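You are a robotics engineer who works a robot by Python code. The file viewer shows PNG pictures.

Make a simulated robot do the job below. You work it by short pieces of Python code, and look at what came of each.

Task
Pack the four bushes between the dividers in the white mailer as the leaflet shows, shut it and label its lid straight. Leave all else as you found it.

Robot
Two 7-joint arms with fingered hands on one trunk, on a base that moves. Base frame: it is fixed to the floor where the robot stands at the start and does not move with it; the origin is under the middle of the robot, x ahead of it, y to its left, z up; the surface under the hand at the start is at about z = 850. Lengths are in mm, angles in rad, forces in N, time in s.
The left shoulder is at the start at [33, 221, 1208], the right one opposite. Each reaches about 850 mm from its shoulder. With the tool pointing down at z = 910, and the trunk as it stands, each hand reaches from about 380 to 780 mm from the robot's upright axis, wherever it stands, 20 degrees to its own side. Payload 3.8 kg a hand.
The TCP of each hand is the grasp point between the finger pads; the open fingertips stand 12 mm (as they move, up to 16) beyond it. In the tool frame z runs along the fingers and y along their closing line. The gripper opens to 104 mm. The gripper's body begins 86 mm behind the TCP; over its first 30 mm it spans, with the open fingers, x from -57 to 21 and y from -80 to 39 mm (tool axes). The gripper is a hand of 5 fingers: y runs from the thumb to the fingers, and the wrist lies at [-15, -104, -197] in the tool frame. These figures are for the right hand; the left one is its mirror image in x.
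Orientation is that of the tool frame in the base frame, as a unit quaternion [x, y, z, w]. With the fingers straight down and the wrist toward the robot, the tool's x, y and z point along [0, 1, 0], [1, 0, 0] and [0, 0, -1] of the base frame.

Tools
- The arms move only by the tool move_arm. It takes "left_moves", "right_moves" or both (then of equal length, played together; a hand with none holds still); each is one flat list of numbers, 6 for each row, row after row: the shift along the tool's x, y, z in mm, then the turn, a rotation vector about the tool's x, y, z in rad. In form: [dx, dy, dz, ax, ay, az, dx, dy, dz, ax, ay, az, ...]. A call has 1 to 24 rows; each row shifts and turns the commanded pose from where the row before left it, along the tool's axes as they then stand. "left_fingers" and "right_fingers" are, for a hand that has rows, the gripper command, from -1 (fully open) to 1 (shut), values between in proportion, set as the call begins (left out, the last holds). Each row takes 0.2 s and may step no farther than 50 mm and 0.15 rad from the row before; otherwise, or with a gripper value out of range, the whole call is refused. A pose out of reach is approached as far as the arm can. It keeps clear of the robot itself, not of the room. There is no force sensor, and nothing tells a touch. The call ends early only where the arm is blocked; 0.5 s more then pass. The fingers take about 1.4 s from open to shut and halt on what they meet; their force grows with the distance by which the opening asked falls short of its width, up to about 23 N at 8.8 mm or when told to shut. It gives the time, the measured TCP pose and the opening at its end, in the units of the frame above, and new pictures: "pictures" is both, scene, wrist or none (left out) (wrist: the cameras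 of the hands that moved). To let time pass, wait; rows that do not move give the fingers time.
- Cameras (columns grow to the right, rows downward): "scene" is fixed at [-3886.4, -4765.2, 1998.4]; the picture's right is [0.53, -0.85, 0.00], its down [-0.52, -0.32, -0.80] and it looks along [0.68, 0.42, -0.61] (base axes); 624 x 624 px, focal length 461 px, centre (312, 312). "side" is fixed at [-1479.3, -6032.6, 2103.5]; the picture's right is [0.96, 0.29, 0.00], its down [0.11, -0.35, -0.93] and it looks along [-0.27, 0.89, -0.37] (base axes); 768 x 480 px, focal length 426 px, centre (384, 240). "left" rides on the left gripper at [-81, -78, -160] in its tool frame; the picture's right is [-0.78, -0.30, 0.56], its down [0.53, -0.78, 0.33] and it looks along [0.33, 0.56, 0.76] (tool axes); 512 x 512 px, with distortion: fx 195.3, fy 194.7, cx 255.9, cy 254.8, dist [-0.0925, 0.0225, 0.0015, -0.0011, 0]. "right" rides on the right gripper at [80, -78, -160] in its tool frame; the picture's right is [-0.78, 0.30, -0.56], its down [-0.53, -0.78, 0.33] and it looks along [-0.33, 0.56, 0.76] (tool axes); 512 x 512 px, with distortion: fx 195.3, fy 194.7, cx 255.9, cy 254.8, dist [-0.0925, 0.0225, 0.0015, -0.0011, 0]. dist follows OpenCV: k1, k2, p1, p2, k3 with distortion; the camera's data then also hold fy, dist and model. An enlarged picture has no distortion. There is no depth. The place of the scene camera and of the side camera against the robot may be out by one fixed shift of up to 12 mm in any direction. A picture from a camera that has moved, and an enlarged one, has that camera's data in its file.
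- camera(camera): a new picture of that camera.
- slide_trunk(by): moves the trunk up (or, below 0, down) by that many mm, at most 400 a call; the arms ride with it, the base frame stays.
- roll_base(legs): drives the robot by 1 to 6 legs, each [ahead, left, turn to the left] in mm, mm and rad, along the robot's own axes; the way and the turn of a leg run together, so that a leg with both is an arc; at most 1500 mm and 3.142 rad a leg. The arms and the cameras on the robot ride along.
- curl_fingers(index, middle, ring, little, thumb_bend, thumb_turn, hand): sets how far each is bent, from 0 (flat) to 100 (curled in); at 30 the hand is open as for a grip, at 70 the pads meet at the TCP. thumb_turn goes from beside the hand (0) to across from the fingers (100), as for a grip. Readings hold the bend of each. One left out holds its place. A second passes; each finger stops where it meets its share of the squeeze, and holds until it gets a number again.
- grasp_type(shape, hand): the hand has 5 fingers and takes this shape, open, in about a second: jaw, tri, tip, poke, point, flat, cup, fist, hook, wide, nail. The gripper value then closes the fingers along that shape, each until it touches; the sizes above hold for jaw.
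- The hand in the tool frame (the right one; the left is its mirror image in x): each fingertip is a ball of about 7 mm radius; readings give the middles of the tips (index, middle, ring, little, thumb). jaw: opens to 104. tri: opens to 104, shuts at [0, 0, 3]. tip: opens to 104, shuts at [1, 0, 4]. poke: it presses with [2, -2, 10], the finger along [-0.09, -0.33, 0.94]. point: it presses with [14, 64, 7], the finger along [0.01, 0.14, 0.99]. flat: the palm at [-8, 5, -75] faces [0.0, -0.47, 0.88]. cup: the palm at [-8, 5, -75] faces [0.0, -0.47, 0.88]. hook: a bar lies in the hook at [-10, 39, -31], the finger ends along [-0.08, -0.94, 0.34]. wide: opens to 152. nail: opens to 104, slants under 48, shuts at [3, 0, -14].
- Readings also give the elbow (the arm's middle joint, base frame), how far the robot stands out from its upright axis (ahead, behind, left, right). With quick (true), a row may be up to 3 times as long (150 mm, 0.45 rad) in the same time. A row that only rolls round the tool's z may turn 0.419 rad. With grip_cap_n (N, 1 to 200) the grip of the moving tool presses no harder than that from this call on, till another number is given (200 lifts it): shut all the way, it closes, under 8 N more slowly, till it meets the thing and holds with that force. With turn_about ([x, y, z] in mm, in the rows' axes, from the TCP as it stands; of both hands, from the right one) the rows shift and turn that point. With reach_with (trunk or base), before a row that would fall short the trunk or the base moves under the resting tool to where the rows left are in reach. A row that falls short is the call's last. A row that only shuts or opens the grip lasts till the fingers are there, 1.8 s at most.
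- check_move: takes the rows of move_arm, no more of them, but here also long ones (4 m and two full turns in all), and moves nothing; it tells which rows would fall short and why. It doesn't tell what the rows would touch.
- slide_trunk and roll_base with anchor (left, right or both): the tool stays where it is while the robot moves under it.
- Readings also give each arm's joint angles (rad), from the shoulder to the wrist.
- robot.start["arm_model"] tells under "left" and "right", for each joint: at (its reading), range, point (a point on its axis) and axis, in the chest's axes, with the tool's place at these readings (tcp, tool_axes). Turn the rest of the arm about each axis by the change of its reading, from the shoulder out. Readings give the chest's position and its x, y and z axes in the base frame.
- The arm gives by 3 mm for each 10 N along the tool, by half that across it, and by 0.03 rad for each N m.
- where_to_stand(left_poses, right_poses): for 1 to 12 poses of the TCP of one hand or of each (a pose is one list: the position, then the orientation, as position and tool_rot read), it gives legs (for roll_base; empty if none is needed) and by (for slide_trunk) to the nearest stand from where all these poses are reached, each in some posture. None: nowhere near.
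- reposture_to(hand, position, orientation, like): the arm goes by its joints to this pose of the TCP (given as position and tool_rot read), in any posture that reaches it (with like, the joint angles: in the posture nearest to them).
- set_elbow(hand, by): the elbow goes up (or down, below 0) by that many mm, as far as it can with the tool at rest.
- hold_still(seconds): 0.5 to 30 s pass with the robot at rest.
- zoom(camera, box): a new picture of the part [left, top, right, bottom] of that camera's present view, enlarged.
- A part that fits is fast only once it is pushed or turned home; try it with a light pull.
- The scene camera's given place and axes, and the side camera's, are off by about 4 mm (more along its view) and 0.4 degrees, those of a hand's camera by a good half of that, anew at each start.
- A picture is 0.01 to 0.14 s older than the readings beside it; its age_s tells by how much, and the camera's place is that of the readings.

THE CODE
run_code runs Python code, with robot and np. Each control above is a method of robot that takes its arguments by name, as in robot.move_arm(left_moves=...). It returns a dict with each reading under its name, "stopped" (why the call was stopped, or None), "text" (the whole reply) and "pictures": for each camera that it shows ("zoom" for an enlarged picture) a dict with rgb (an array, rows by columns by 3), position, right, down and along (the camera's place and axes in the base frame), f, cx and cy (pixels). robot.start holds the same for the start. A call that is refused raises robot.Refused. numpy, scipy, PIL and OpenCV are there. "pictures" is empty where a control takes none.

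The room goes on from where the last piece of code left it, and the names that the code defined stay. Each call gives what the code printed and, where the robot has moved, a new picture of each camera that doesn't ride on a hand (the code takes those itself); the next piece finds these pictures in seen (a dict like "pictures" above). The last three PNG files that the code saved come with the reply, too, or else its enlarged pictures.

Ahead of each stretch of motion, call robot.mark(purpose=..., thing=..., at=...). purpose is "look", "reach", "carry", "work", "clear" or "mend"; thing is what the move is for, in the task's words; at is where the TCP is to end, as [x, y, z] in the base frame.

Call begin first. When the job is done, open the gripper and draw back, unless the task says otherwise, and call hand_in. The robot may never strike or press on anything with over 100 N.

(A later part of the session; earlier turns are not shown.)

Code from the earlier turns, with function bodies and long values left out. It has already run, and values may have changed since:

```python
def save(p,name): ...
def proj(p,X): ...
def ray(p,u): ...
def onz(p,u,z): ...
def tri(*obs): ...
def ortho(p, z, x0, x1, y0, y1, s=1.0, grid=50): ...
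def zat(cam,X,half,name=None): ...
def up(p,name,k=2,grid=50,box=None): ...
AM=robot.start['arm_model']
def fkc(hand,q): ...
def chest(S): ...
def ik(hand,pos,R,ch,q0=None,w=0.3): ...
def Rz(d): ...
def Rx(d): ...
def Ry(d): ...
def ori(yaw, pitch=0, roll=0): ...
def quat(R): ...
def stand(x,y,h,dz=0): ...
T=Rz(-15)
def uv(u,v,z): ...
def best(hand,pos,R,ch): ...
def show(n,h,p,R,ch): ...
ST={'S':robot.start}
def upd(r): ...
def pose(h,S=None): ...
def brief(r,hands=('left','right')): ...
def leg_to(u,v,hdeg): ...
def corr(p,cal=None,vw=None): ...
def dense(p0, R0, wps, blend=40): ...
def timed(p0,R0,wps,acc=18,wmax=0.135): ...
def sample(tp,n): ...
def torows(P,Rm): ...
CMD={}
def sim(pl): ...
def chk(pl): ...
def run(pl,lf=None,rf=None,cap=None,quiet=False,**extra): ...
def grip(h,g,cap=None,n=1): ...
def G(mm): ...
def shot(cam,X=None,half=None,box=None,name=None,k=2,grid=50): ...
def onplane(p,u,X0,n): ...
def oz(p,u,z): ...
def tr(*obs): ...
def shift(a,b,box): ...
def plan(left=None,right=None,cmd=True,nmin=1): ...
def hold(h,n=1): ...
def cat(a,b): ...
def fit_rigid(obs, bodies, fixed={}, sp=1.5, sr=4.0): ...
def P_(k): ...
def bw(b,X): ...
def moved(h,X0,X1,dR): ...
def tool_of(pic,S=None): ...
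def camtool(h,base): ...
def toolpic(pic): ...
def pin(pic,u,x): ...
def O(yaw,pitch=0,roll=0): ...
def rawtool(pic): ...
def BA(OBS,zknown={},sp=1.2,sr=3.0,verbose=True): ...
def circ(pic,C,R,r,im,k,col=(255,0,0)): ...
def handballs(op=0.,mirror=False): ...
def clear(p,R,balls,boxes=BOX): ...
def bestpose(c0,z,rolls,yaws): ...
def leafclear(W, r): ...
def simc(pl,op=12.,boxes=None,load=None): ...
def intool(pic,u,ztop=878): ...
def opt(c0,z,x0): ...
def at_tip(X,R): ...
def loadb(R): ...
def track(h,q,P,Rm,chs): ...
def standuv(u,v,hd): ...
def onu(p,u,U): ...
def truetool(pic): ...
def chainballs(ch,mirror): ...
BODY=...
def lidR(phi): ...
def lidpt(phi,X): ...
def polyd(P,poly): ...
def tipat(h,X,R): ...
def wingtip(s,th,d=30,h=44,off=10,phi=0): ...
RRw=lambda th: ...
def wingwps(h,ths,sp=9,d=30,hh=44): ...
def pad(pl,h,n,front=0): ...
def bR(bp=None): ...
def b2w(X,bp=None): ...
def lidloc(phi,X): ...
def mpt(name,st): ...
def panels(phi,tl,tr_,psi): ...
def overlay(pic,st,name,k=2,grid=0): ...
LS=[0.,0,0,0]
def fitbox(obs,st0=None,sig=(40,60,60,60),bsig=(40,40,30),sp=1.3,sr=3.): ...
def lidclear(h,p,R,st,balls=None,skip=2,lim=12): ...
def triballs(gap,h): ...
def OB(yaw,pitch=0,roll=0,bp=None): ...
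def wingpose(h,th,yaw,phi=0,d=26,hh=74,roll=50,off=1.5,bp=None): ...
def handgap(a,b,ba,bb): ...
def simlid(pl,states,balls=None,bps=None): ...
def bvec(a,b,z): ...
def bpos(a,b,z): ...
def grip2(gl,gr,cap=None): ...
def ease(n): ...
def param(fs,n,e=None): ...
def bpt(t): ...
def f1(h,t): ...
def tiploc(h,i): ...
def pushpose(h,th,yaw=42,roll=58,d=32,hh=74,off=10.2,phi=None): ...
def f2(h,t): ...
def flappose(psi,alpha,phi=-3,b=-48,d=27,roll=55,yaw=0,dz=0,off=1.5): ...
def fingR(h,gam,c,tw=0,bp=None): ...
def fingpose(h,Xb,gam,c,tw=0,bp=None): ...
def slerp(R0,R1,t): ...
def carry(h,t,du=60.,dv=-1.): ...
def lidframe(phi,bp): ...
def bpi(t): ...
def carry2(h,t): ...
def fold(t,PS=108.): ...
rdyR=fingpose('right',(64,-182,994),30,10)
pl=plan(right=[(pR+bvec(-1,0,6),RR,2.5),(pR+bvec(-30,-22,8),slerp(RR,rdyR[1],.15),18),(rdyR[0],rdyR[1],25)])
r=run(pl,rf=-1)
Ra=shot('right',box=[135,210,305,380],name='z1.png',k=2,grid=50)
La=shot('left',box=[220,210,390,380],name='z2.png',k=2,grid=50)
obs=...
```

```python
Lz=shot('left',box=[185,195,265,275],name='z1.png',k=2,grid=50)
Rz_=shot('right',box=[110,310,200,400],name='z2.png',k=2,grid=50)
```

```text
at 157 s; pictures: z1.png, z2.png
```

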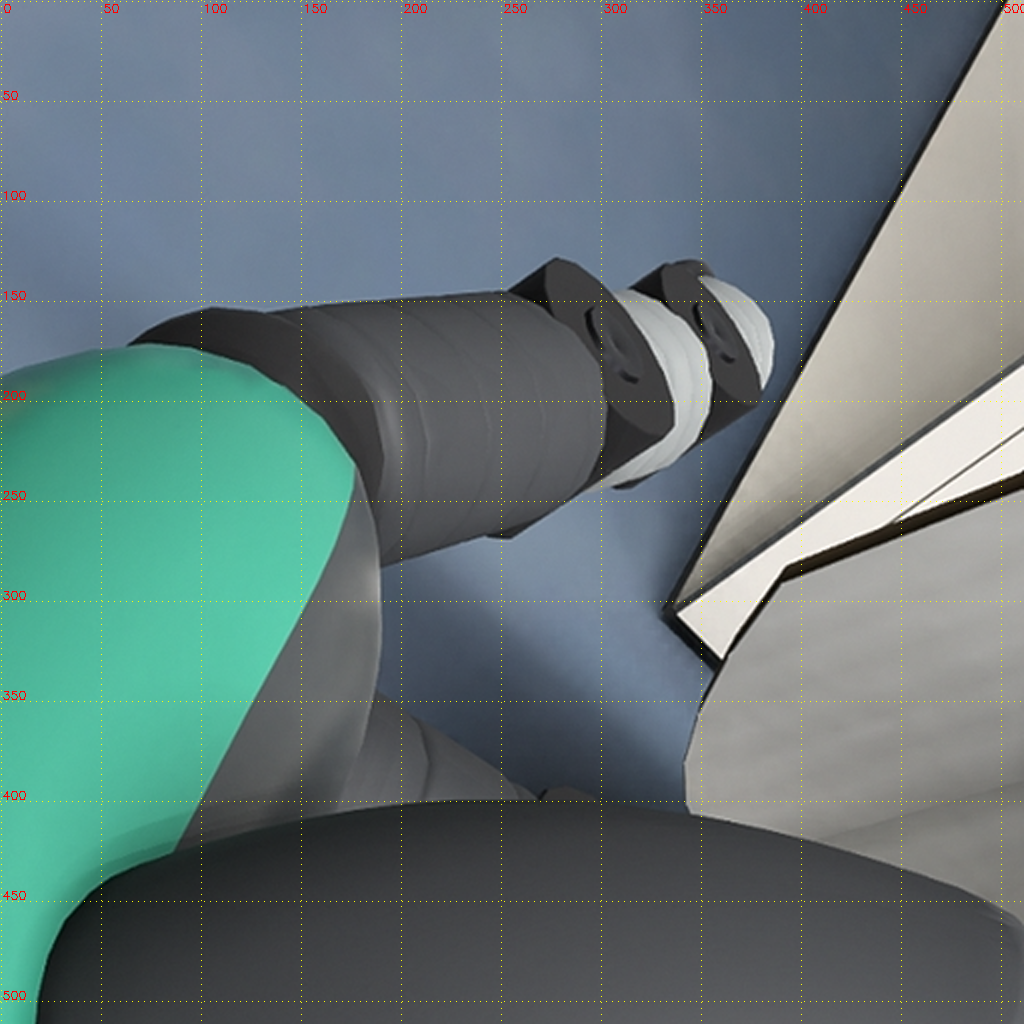

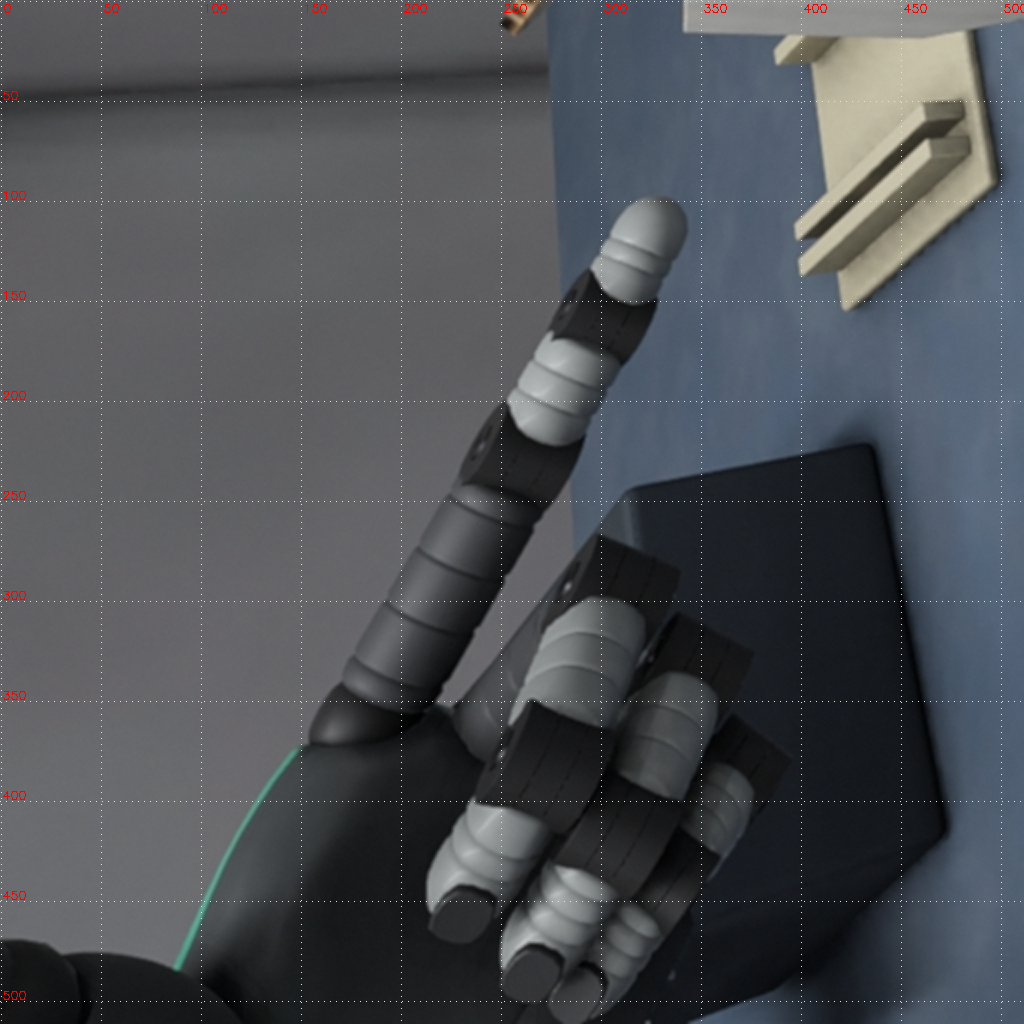

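```python
p,R=pose('left')
for nm,a,b in[('PIP',(306,172),(241,222)),('DIP',(357,166),(285,153)),('tip',(352,175),(326,116))]:
    X=tr((Lz,a),(Rz_,b)); X=X[0] if isinstance(X,tuple) else X
    print(nm,X, (R.T@(T@np.asarray(X)-p)).round(1))
```

```text
PIP [ 448.1 -248.7 1026.4] [-18.4  54.4 -44.1]
DIP [ 467.  -261.4 1014.5] [-17.5  70.5 -24.1]
tip [ 477.1 -268.2 1001. ] [-10.8  82.4 -12.1]
at 157 s; pictures: none, as the robot has not moved
```

```python
robot.mark(purpose='reach',thing='right wing of the mailer lid',at=CMD['right'][0].round(0).tolist())
r=upd(robot.curl_fingers(index=0,middle=95,hand='right'))
for h in('left','right'): print(r[h+'_fingertips'],r[h+'_bend'])
FTIP={'left':np.array([-10.,84,-12.3]),'right':np.array([10.,84,-12.3])}; FDIR=np.array([0,.67,.74]); FDIR/=np.linalg.norm(FDIR)
IDX=[((-10,84,-12.3),7.2),((-10,70.5,-24),7.8),((-10,54.4,-44),8.7),((-9,27,-75),11)]
TH={'left':[((-90,-48,-39),7.5),((-72,-47,-52),10),((-42,-45,-72),12.5),((-5,-45,-100),19)],'right':[((0,-58,2),7.5),((0,-66,-17),10),((0,-61,-52),12.5),((0,-45,-100),19)]}
CUR=[[((9,-12,-49),7.5),((9,-4,-31),8),((10,26,-26),8.7),((11,34,-70),11)],[((25,-14,-53),7.5),((26,-6,-35),8),((27,22,-30),8.7),((29,32,-73),11)],[((35,-13,-60),7),((38,-5,-43),7.5),((42,18,-43),8),((47,28,-78),11)]]
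FB={h:chainballs([IDX,TH[h]]+CUR+BODY,h=='right') for h in('left','right')}
def sqpose(h,th,c,gam=25,phi=None,L=22,he=95,bp=None):
    s=1 if h=='left' else -1; phi=LS[0] if phi is None else phi; R=fingR(h,gam,c,0,bp); w='wL' if s>0 else 'wR'
    f=bR(bp).T@T.T@R@FDIR; up_=lidR(phi)[:,2]; n=np.cross(up_,f)*s; n/=np.linalg.norm(n)
    c10=np.radians(10); thx=78
    if th<=thx: X=mpt((w,43,he,3),(phi,th,th,0))+n*7.5+f*L
    else: X=mpt((w,SQD,SQH,10.2),(phi,th,th,0))
    return T@b2w(X,bp)-R@FTIP[h],R,X
SQD,SQH=0,0
X=sqpose('left',78,10)[2]; o,e1,e2,nn,_=panels(LS[0],78,78,0)['wL']; D=b2w(X)-o; SQD,SQH=D@e1,D@e2; print(SQD,SQH,D@nn)
```

```text
[[-9.9, 84.4, -12.3], [9.2, -11.8, -49.4], [24.5, -13.7, -53.4], [35.5, -13.2, -59.7], [-101.6, -38.6, -59.1]] [10.0, 95.0, 95.0, 95.0, 30.0, 16.0]
[[9.7, 69.3, -2.3], [-11.2, 22.5, 1.6], [-25.4, -7.0, -55.5], [-36.5, -7.6, -61.8], [-0.5, -58.9, 1.6]] [22.0, 60.0, 95.0, 96.0, 33.0, 97.0]
22.22751791096486 88.36925442894258 11.049049697498187
at 158 s; pictures: scene, side
```

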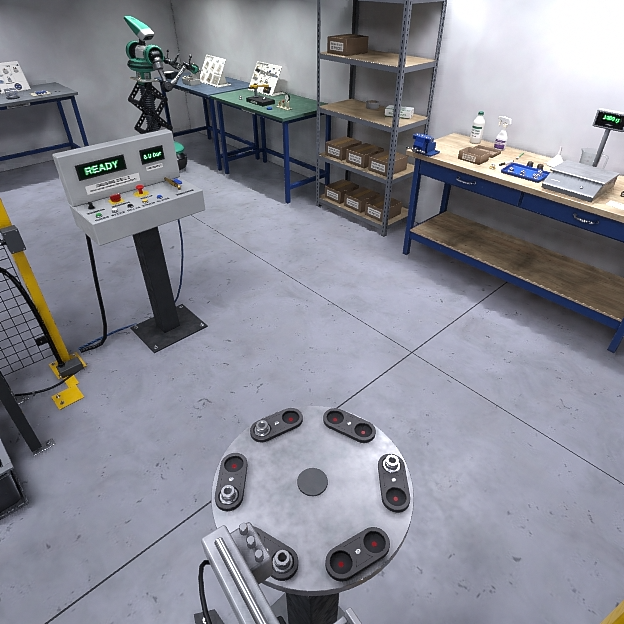

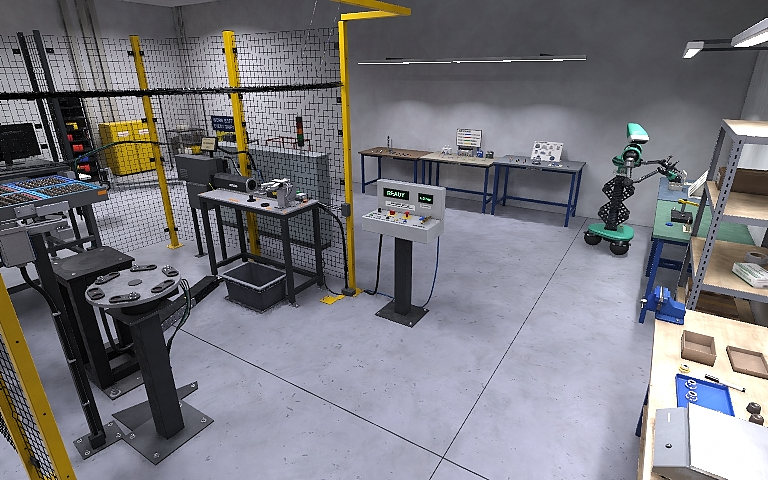

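```python
TH['left']=[((-105,-28,-75),7.5),((-84,-33,-80),10),((-48,-38,-88),12.5),((-5,-45,-100),19)]
FB={h:chainballs([IDX,TH[h]]+CUR+BODY,h=='right') for h in('left','right')}
FBn={h:FB[h].copy() for h in FB}
for h in FBn: FBn[h][:10,3]=-50
W0={'left':LS[1],'right':LS[2]}
pre={}
for h in W0:
    s=1 if h=='left' else -1; p,R,X=sqpose(h,W0[h],10); pre[h]=(p+bvec(0,s*6,0),R); print(h,X.round(1))
plA=plan(left=[(pre['left'][0]+bvec(-4,14,0),pre['left'][1],20),(*pre['left'],10)],right=[(pre['right'][0]+bvec(-4,-14,0),pre['right'][1],20),(*pre['right'],10)],nmin=7)
simlid(plA,LS,FB)
ch=chest(ST['S']); Q={h:np.array(ST['S'][h+'_joint angles']) for h in W0}
for th,c,gam,phi in[(30,10,25,-7),(55,10,25,-7),(78,10,25,-7),(86,20,25,-7),(95,30,25,-7),(95,38,28,15),(95,40,32,35),(93,40,35,50),(92,40,38,62),(92,40,40,66)]:
    ps={h:sqpose(h,th,c,gam,phi) for h in W0}; out=[]
    for h in W0:
        Q[h],e_,el=ik(h,ps[h][0],ps[h][1],ch,Q[h]); rg=np.array(AM[h]['range']); out.append((round(e_,1),np.minimum(Q[h]-rg[:,0],rg[:,1]-Q[h]).min().round(2),(T.T@el).round(0).tolist(),lidclear(h,*ps[h][:2],(phi,th,th,56),FBn[h])))
    print(th,phi,ps['left'][2].round(0),'gap',handgap(ps['left'][:2],ps['right'][:2],FB['left'],FB['right']),out)
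```

```text
left [ 94.9 124.7 992. ]
right [  83.  -122.8  993.5]
left rows 7 ik err 0.0 margin 0.34 j 4 elbow low [ 46. -58. 971.] end [ 46. -58. 971.] [ 0.44  0.52 -0.6   2.05  0.13 -0.96  2.26]
right rows 7 ik err 0.0 margin 0.3 j 4 elbow low [ -21. -657.  917.] end [ -18. -653.  918.] [ 0.13  0.09 -0.17  2.15  0.15 -1.03  1.66]
left near: {'wL': (3.8, 'idx4', 7)}
right near: {'wR': (3.8, 'idx4', 7)}
hand gap 111.0
30 -7 [ 77. 120. 994.] gap 90.3 [(np.float64(0.0), np.float64(0.4), [43.0, -53.0, 972.0], {'wL': (11.4, 'idx10')}), (np.float64(0.0), np.float64(0.34), [-24.0, -641.0, 916.0], {'wR': (11.4, 'idx10')})]
55 -7 [ 62. 109. 996.] gap 67.8 [(np.float64(0.0), np.float64(0.36), [39.0, -58.0, 968.0], {}), (np.float64(0.0), np.float64(0.3), [-35.0, -635.0, 915.0], {})]
78 -7 [ 54.  93. 997.] gap 39.3 [(np.float64(0.0), np.float64(0.35), [40.0, -68.0, 963.0], {}), (np.float64(0.0), np.float64(0.28), [-41.0, -625.0, 914.0], {})]
86 -7 [ 52.  90. 997.] gap 67.5 [(np.float64(0.0), np.float64(0.33), [31.0, -29.0, 983.0], {}), (np.float64(0.0), np.float64(0.28), [-39.0, -663.0, 916.0], {})]
95 -7 [ 51.  86. 998.] gap 98.8 [(np.float64(0.0), np.float64(0.37), [29.0, 8.0, 1014.0], {}), (np.float64(0.0), np.float64(0.33), [-35.0, -692.0, 921.0], {})]
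95 15 [ 18.  86. 986.] gap 130.2 [(np.float64(0.0), np.float64(0.34), [15.0, 45.0, 1052.0], {}), (np.float64(0.0), np.float64(0.3), [-56.0, -710.0, 924.0], {})]
95 35 [ -7.  86. 966.] gap 138.2 [(np.float64(0.0), np.float64(0.3), [5.0, 56.0, 1065.0], {}), (np.float64(0.0), np.float64(0.28), [-75.0, -715.0, 926.0], {})]
93 50 [-20.  87. 946.] gap 139.7 [(np.float64(0.0), np.float64(0.3), [-1.0, 58.0, 1066.0], {}), (np.float64(0.0), np.float64(0.27), [-87.0, -716.0, 927.0], {})]
92 62 [-26.  87. 929.] gap 140.5 [(np.float64(0.0), np.float64(0.31), [-2.0, 58.0, 1065.0], {}), (np.float64(0.0), np.float64(0.28), [-91.0, -716.0, 927.0], {})]
92 66 [-27.  87. 922.] gap 140.5 [(np.float64(0.0), np.float64(0.32), [0.0, 58.0, 1065.0], {}), (np.float64(0.0), np.float64(0.29), [-88.0, -717.0, 927.0], {})]
at 158 s; pictures: none, as the robot has not moved
```

```python
robot.mark(purpose='reach',thing='side wings of the mailer lid',at=pre['right'][0].round(0).tolist())
r=run(plA,quiet=True)
for h in('left','right'): print(r[h+'_fingertips'],r[h+'_bend'])
La=shot('left'); Ra=shot('right'); overlay(La,LS,'z1.png',grid=50); overlay(Ra,LS,'z2.png',grid=50)
Sd=shot('side',X=uv(470,-430,970),half=16,name='z3.png',k=1,grid=0)
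```

```text
left rows 7 err uvz [-1.4 -0.7  0.1] rot err deg [-0.16 -0.02 -0.23]
right rows 7 err uvz [ 0.5 -0.9  0.2] rot err deg [-0.05 -0.12 -0.21]
[[-9.7, 84.8, -11.9], [9.2, -11.8, -49.4], [24.5, -13.7, -53.4], [35.5, -13.2, -59.7], [-107.9, -28.3, -79.9]] [9.0, 95.0, 95.0, 95.0, 34.0, 1.0]
[[11.1, 88.3, -16.0], [-10.0, -17.6, -35.0], [-25.4, -7.0, -55.5], [-36.5, -7.6, -61.8], [-0.5, -58.9, 1.6]] [6.0, 89.0, 95.0, 96.0, 30.0, 97.0]
at 160 s; pictures: scene, side, z1.png, z2.png, z3.png
```

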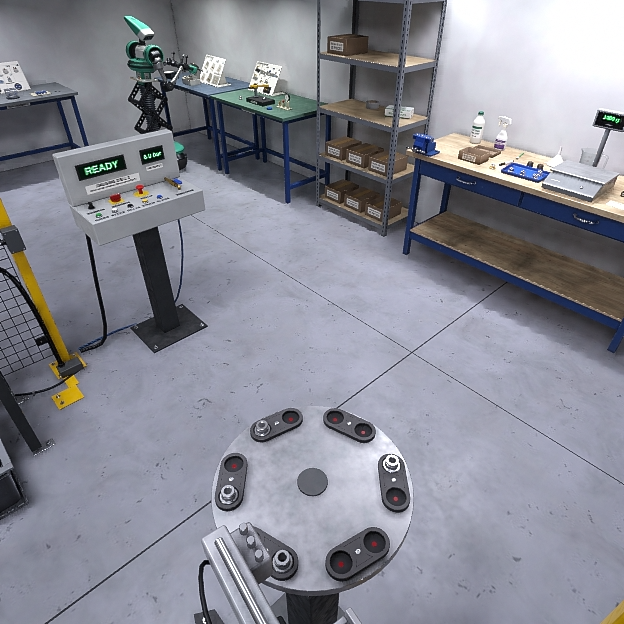

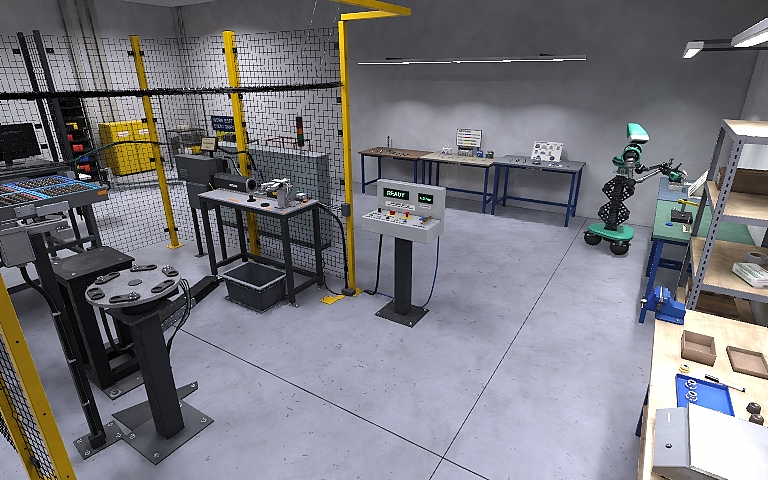

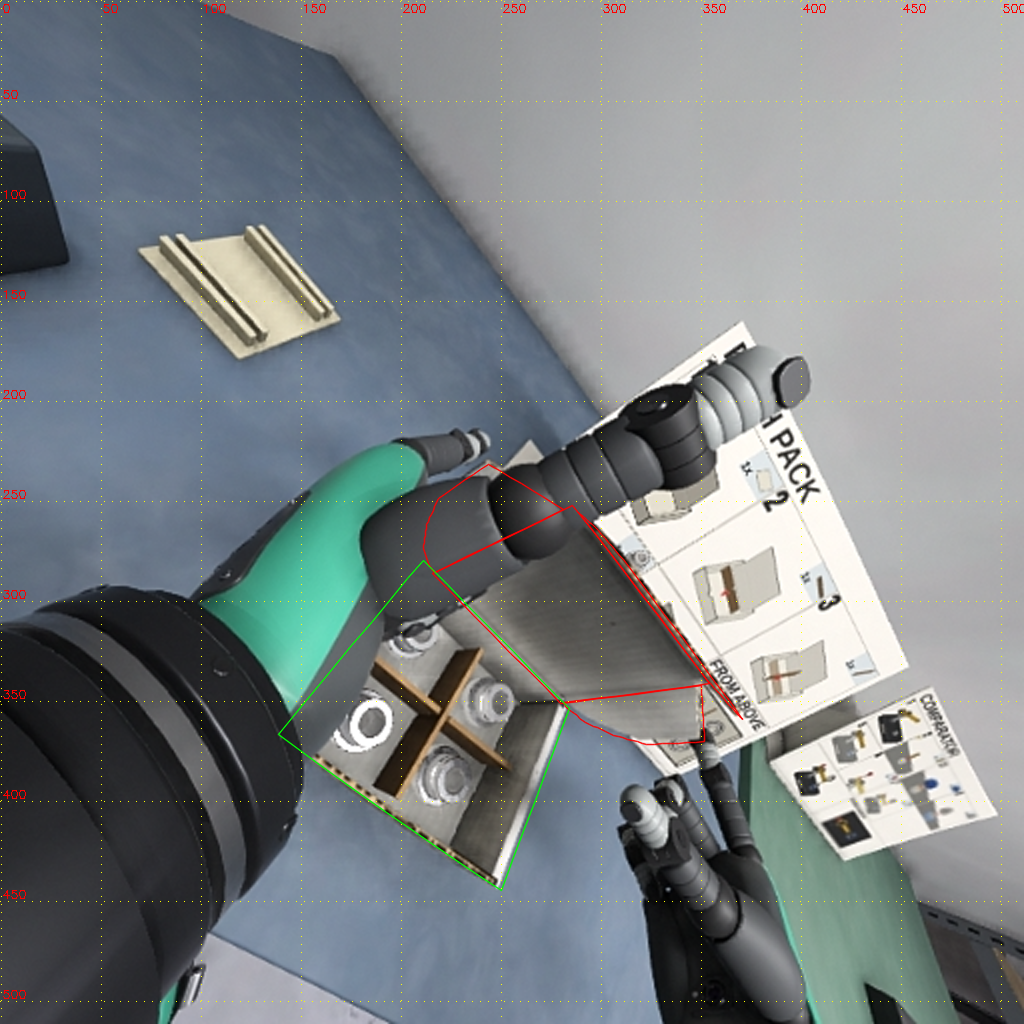

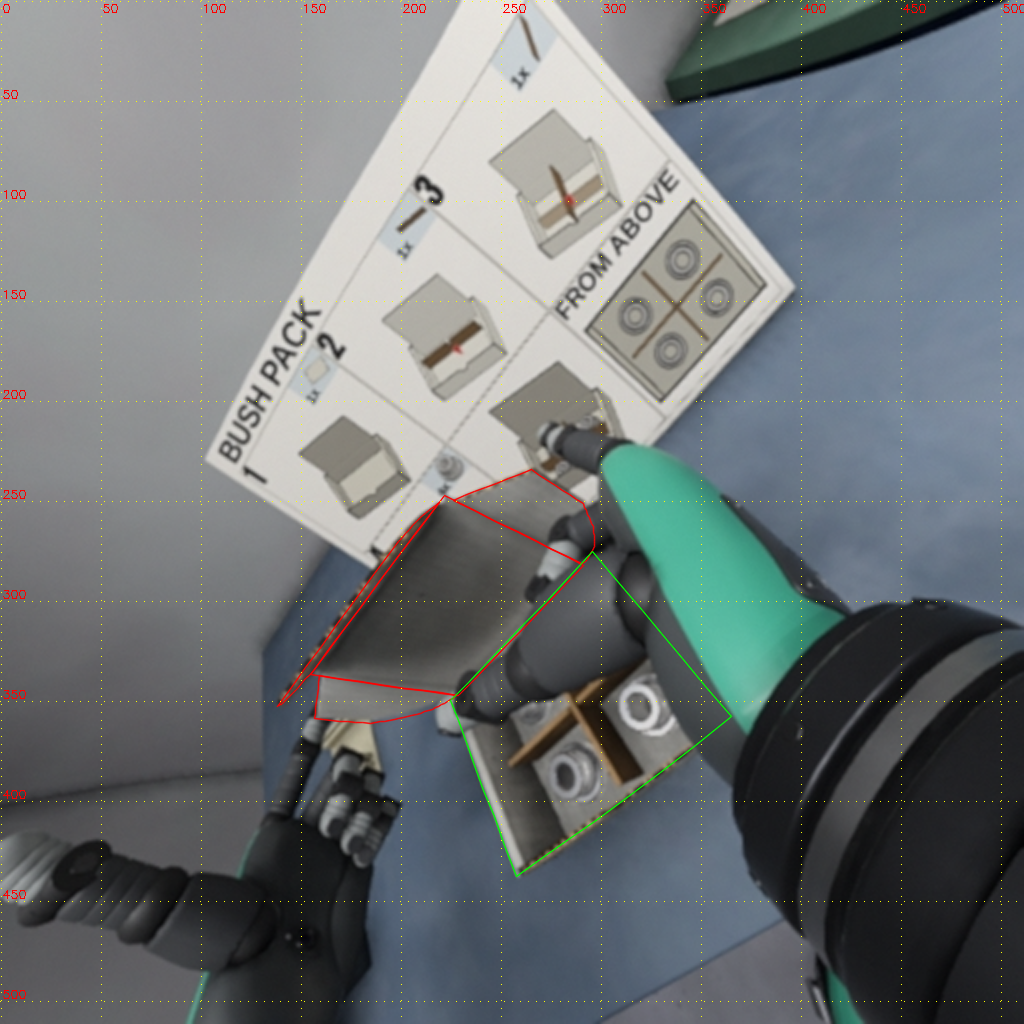

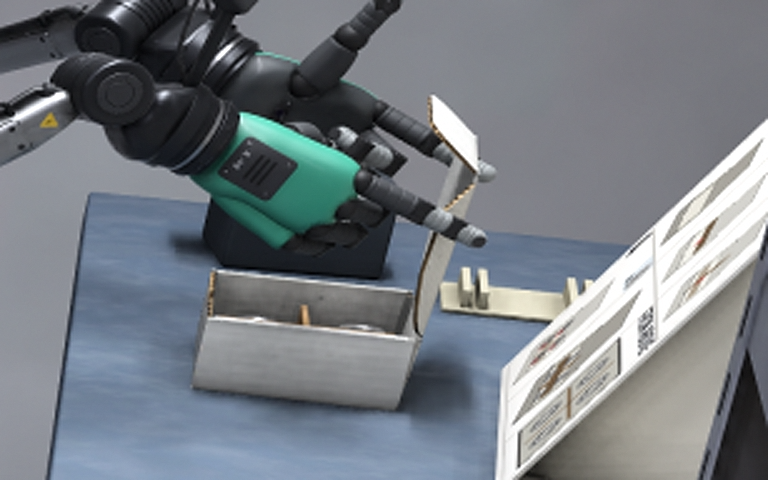

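```python
r=upd(robot.hold_still(seconds=0.8))
for h in('left','right'): print(r[h+'_fingertips'],r[h+'_bend'])
```

```text
[[-10.2, 83.1, -12.0], [9.2, -11.8, -49.4], [24.5, -13.7, -53.4], [35.5, -13.2, -59.7], [-107.9, -28.3, -79.9]] [9.0, 95.0, 95.0, 95.0, 34.0, 1.0]
[[12.5, 94.8, -23.1], [-9.9, -15.1, -42.2], [-25.4, -7.0, -55.5], [-36.5, -7.6, -61.8], [-0.5, -58.9, 1.6]] [0.0, 92.0, 95.0, 96.0, 30.0, 97.0]
at 161 s; pictures: scene, side
```

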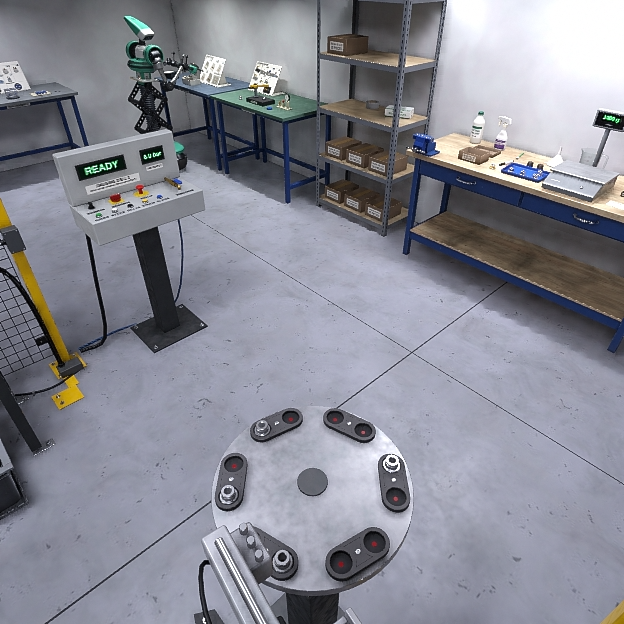

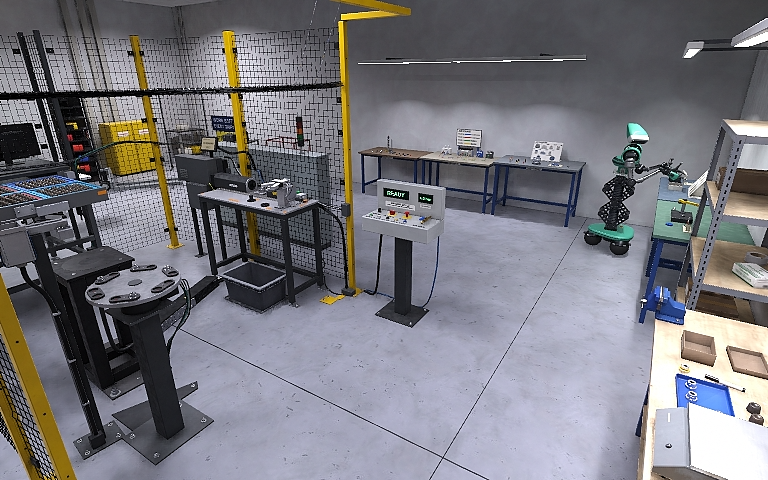

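```python
r=upd(robot.curl_fingers(index=0,hand='left'))
for h in('left','right'): print(r[h+'_fingertips'],r[h+'_bend'])
Rz_=shot('right',box=[235,180,315,260],name='z1.png',k=2,grid=50); Lz=shot('left',box=[300,330,400,430],name='z2.png',k=2,grid=50)
```

```text
[[-11.2, 84.2, -12.2], [9.2, -11.8, -49.4], [24.5, -13.7, -53.4], [35.5, -13.2, -59.7], [-107.9, -28.3, -79.9]] [10.0, 95.0, 95.0, 95.0, 34.0, 1.0]
[[12.5, 99.1, -27.2], [-10.0, -11.3, -49.1], [-25.4, -7.0, -55.5], [-36.5, -7.6, -61.8], [-0.5, -58.9, 1.6]] [0.0, 95.0, 95.0, 96.0, 30.0, 97.0]
at 162 s; pictures: scene, side, z1.png, z2.png
```

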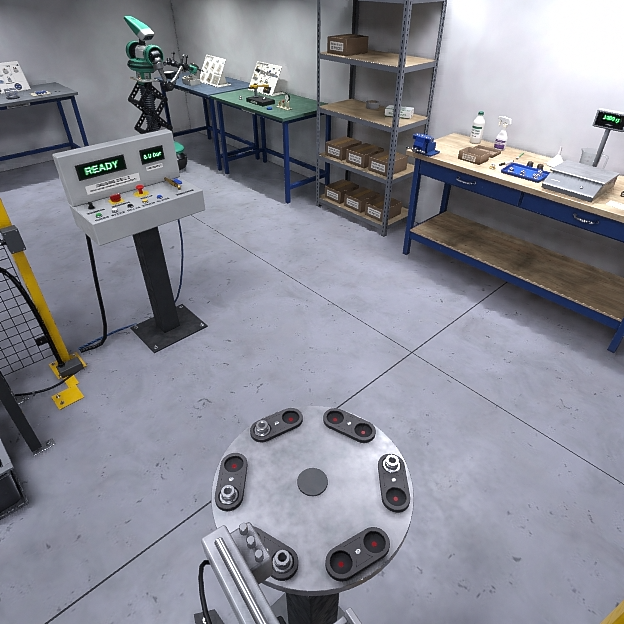

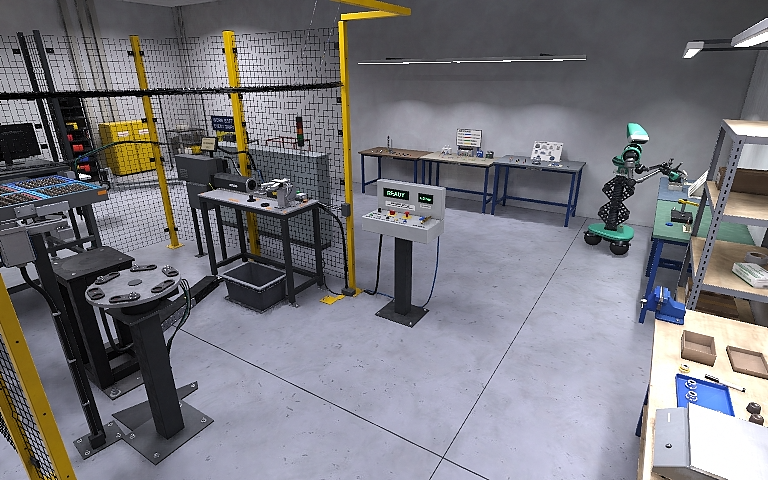

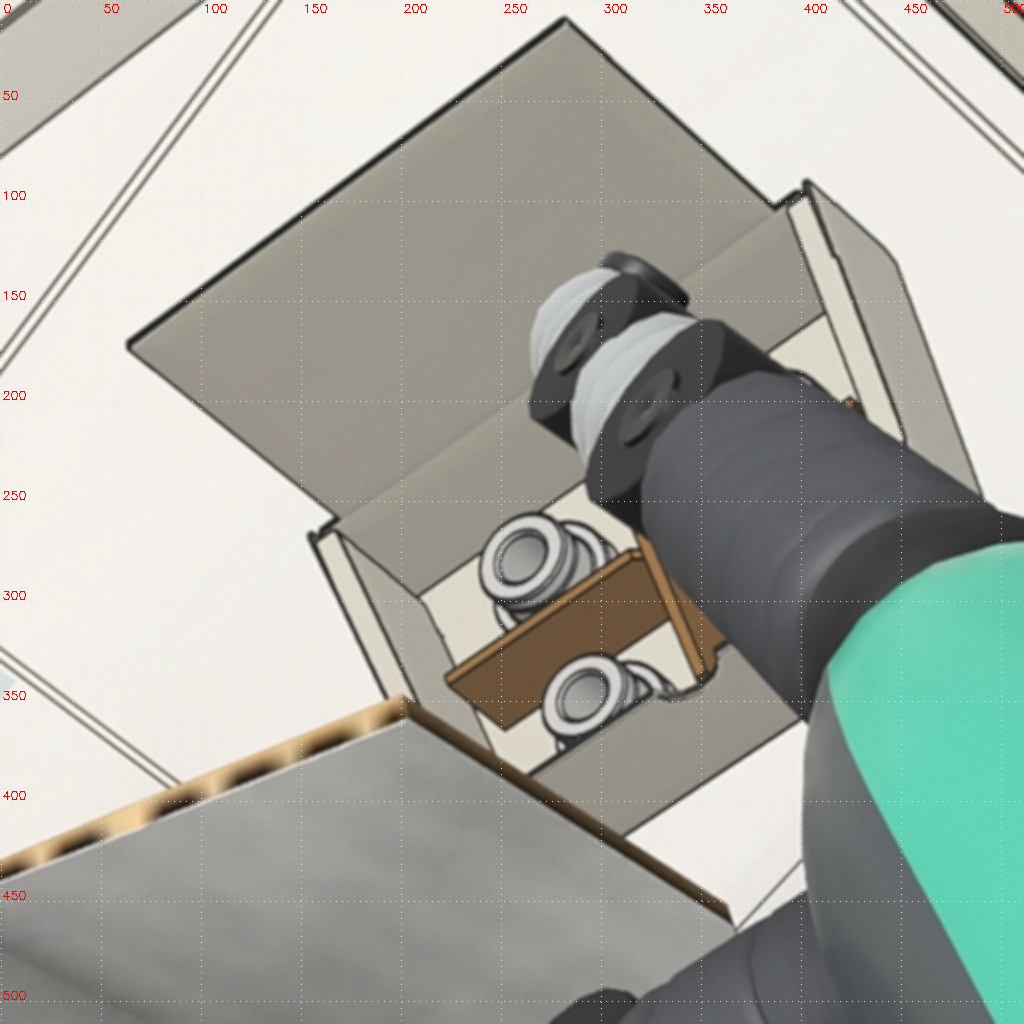

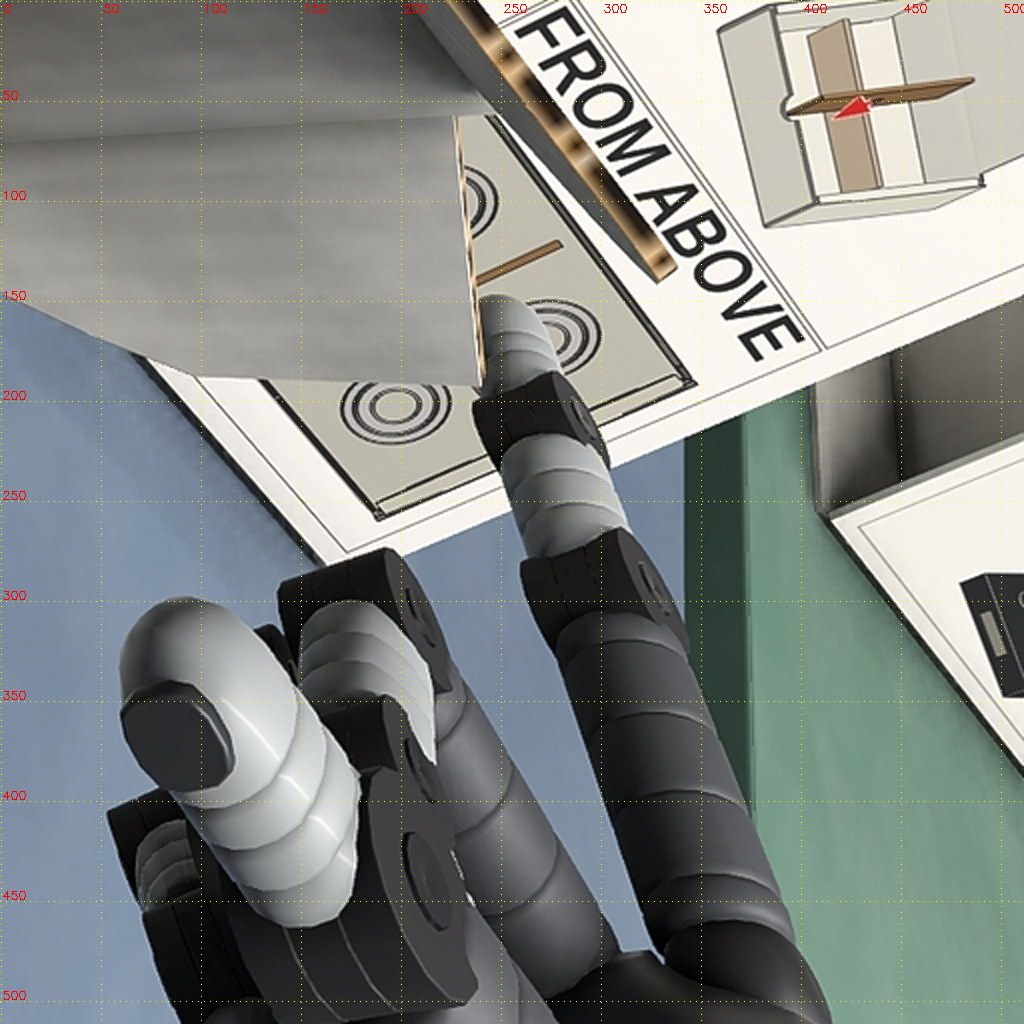

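```python
FTIP={'left':np.array([-10.5,84.2,-12.2]),'right':np.array([12.5,99.1,-27.2])}
FD={'left':np.array([0,.67,.74]),'right':np.array([0.03,.833,.553])}
for h in FD: FD[h]/=np.linalg.norm(FD[h])
def fingR(h,gam,c,tw=0,bp=None):
    s=1 if h=='left' else -1; f=FD[h]; n=np.array([0,-f[2],f[1]]); n/=np.linalg.norm(n); Mt=np.c_[f,n,np.cross(f,n)]
    Mw=np.c_[[1,0,0],[0,-s,0],np.cross([1,0,0],[0,-s,0])].astype(float)
    return T@bR(bp)@Ry(gam)@Rz(-s*c)@Rx(s*tw)@Mw@Mt.T
def sqpose(h,th,c,gam=25,phi=None,L=22,he=94,bp=None,extra=0):
    s=1 if h=='left' else -1; phi=LS[0] if phi is None else phi; R=fingR(h,gam,c,0,bp); w='wL' if s>0 else 'wR'
    f=bR(bp).T@T.T@R@FD[h]; up_=lidR(phi)[:,2]; n=np.cross(up_,f)*s; n/=np.linalg.norm(n)
    X=mpt((w,43,he,3),(phi,th,th,0))+n*7.5+f*L if th<=78 else mpt((w,SQD,SQH,10.2),(phi,th,th,0))
    X=X-np.array([0,s*extra,0]); return T@b2w(X,bp)-R@FTIP[h],R,X
SQD,SQH=22.2,87.4
IDXR=[((-12.5,99.1,-27.2),7.2),((-12,84,-37),7.8),((-11,63,-51),8.7),((-9,27,-75),11)]
FB['right']=chainballs([IDXR,TH['right']]+CUR+BODY,True); FBn['right']=FB['right'].copy(); FBn['right'][:10,3]=-50
def mk(seq): return {h:(np.array([CMD[h][0]]+[s[0] for s in seq[h]]),np.array([CMD[h][1]]+[s[1] for s in seq[h]])) for h in seq}
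seq={}
for h in W0:
    p1,R1,_=sqpose(h,W0[h],10); p0,R0=CMD[h]; x0=p0+R0@FTIP[h]; x1=p1+R1@FTIP[h]; S_=[]
    for t in(.3,.7,1.): Rt=slerp(R0,R1,t); S_.append((x0+(x1-x0)*t-Rt@FTIP[h],Rt))
    for t in np.cumsum([5,8,10,11,11,11,11,11,11,11])/100.: S_.append(sqpose(h,W0[h]+(78-W0[h])*t-1e-6,10,extra=1.5*min(1,3*t)))
    for th,c in[(83,15),(88,21),(91,26),(92,28)]: S_.append(sqpose(h,th,c,extra=2))
    seq[h]=S_
plS=mk(seq); sim(plS)
for h in plS: rw=np.array(torows(*plS[h])); print(h,np.linalg.norm(rw[:,:3],axis=1).round(0),np.linalg.norm(rw[:,3:],axis=1).max())
print([handgap((a,b),(c,d),FB['left'],FB['right']) for a,b,c,d in zip(*plS['left'],*plS['right'])])
for i in(3,8,13,17):
    for h in plS:
        th=[W0[h]]*4+list(W0[h]+(78-W0[h])*np.cumsum([5,8,10,11,11,11,11,11,11,11])/100.)+[83,88,91,92]
        print(i,h,lidclear(h,plS[h][0][i],plS[h][1][i],(LS[0],th[i],th[i],56),FBn[h]))
```

```text
left rows 17 ik err 0.0 margin 0.34 j 4 elbow low [ 33. -79. 955.] end [ 24.  -8. 996.] [ 0.4   0.72 -0.61  2.15  0.51 -0.7   2.13]
right rows 17 ik err 0.0 margin 0.28 j 4 elbow low [ -10. -705.  928.] end [ -21. -759.  946.] [ 0.12  0.46 -0.11  2.11  1.14 -0.93  1.35]
left [2. 2. 2. 3. 4. 6. 6. 6. 6. 6. 6. 6. 6. 7. 8. 7. 3.] 0.10471975511965981
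right [ 8.  9.  6.  2.  4.  5.  5.  5.  5.  5.  5.  5.  5.  8. 10.  8.  3.] 0.10471975511965982
[111.0, 112.3, 115.6, 118.9, 117.5, 114.7, 110.3, 104.5, 98.6, 91.8, 84.3, 76.1, 67.5, 58.6, 72.7, 91.8, 109.0, 116.2]
3 left {'wL': (10.6, 'idx10')}
3 right {'wR': (11.2, 'idx10')}
8 left {'wL': (11.2, 'idx10')}
8 right {'wR': (11.6, 'idx10')}
13 left {}
13 right {}
17 left {}
17 right {}
at 162 s; pictures: none, as the robot has not moved
```

```python
def part(pl,a,b): return {h:(P[a:b+1],Rm[a:b+1]) for h,(P,Rm) in pl.items()}
robot.mark(purpose='work',thing='side wings of the mailer lid',at=plS['right'][0][-1].round(0).tolist())
r=run(part(plS,0,9),quiet=True)
for h in('left','right'): print(r[h+'_fingertips'][0],r[h+'_bend'])
LS[1]=W0['left']+(78-W0['left'])*.56; LS[2]=W0['right']+(78-W0['right'])*.56
La=shot('left'); Ra=shot('right'); overlay(La,LS,'z1.png',grid=50); overlay(Ra,LS,'z2.png',grid=50)
Sd=shot('side',X=uv(470,-430,970),half=16,name='z3.png',k=1,grid=0)
```

```text
left rows 9 err uvz [-0.4 -0.7 -0.3] rot err deg [-0.16  0.09  0.02]
right rows 9 err uvz [-0.7  0.5  2.2] rot err deg [ 0.09 -0.07 -0.06]
[-12.3, 91.1, -17.9] [4.0, 95.0, 95.0, 95.0, 34.0, 1.0]
[11.7, 102.1, -33.8] [0.0, 95.0, 95.0, 96.0, 30.0, 97.0]
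at 165 s; pictures: scene, side, z1.png, z2.png, z3.png
```

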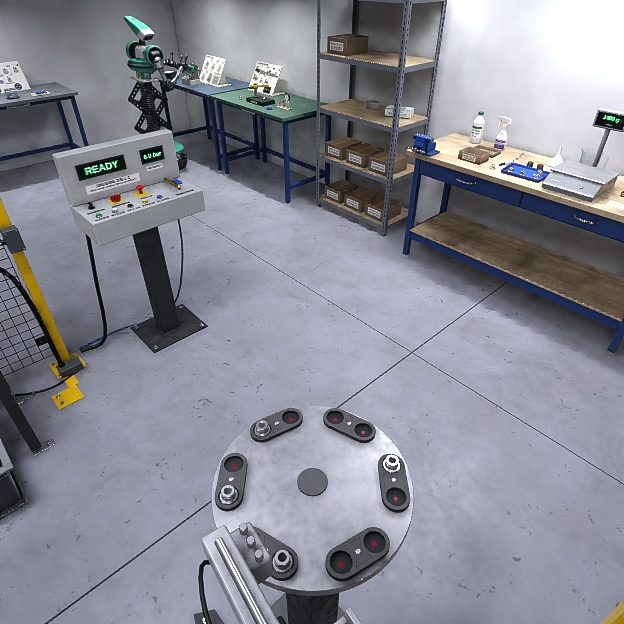

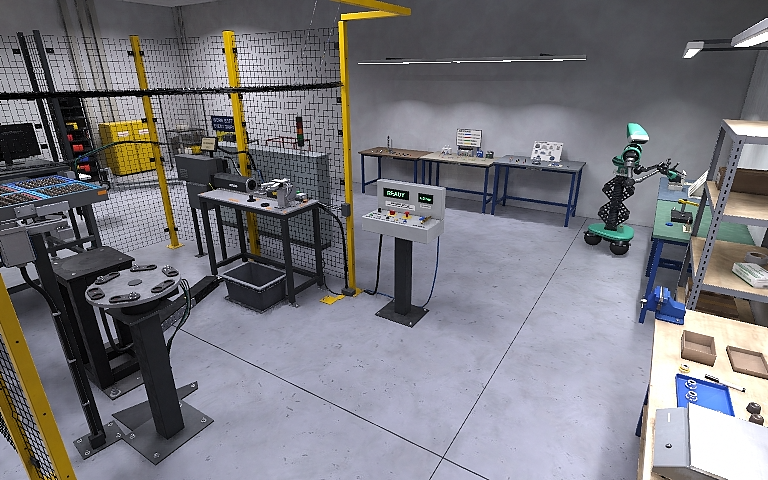

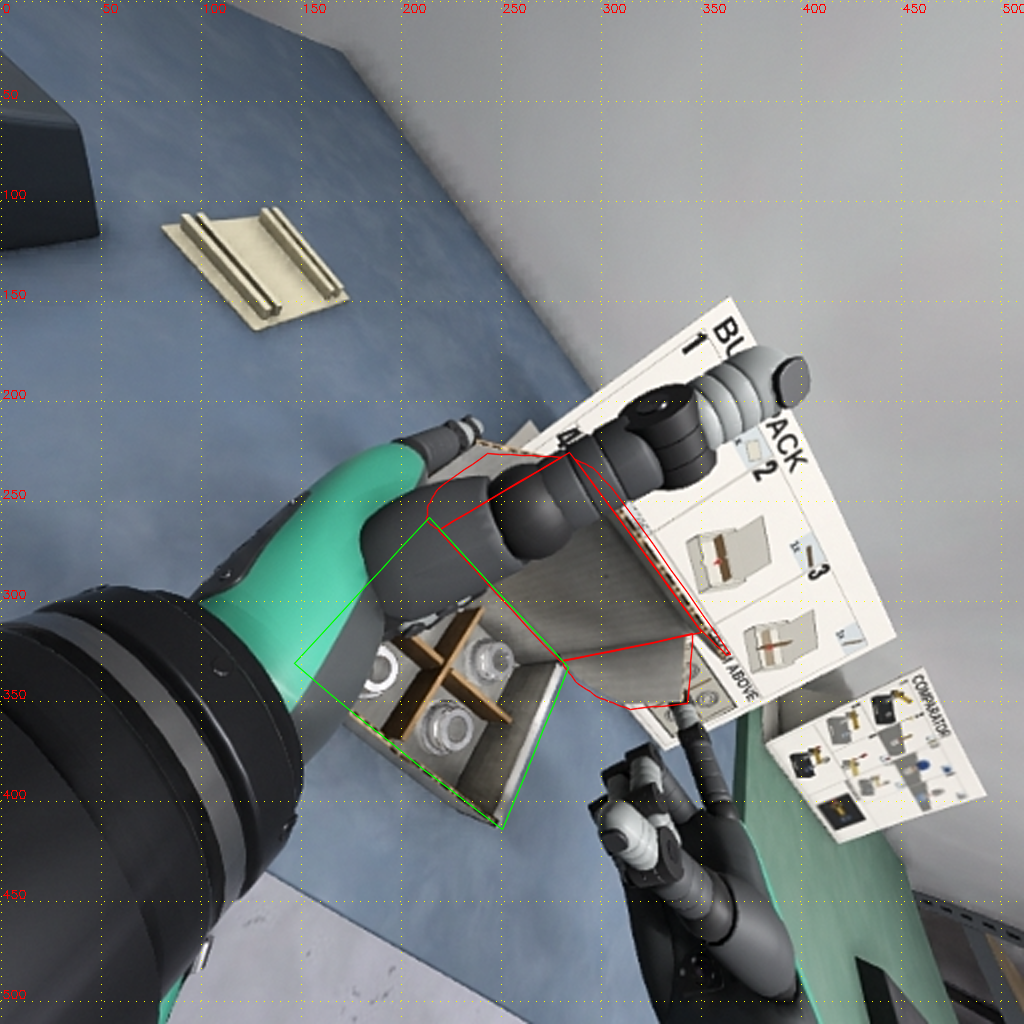

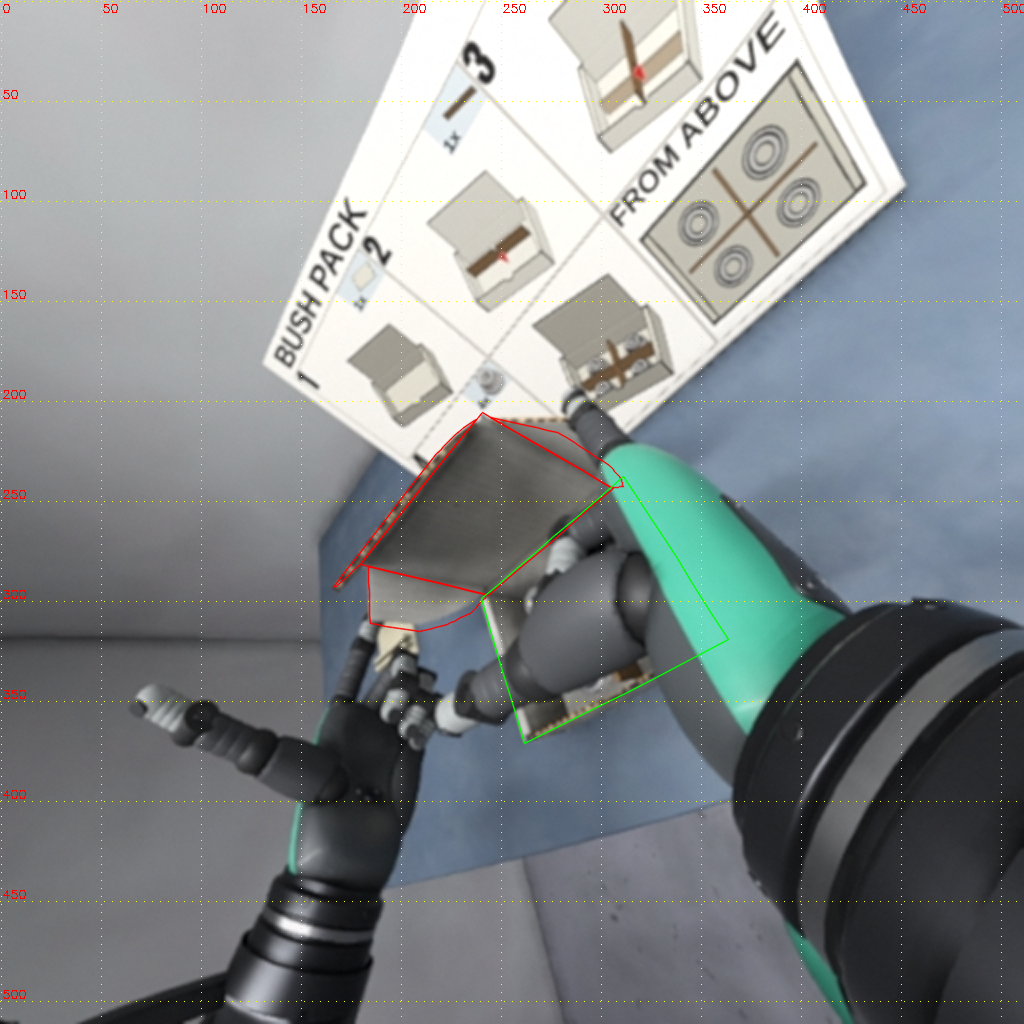

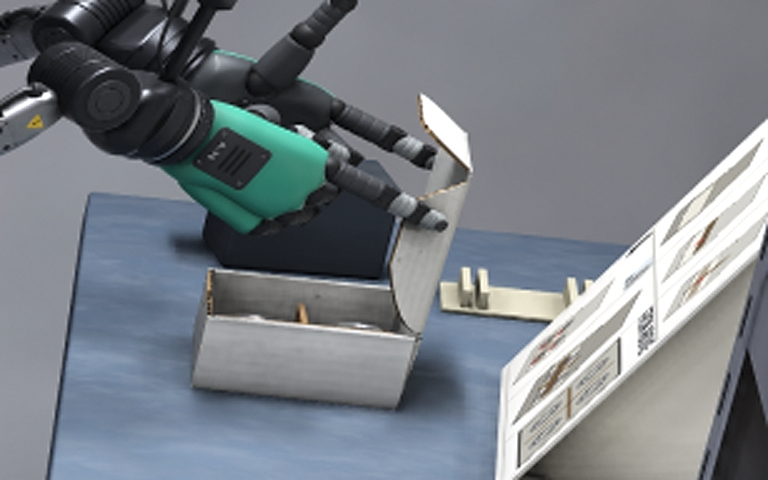

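```python
Ra=shot('right',box=[150,180,350,380],name='z1.png',k=2,grid=50); La=shot('left',box=[190,195,420,425],name='z2.png',k=2,grid=50)
```

```text
at 165 s; pictures: z1.png, z2.png
```

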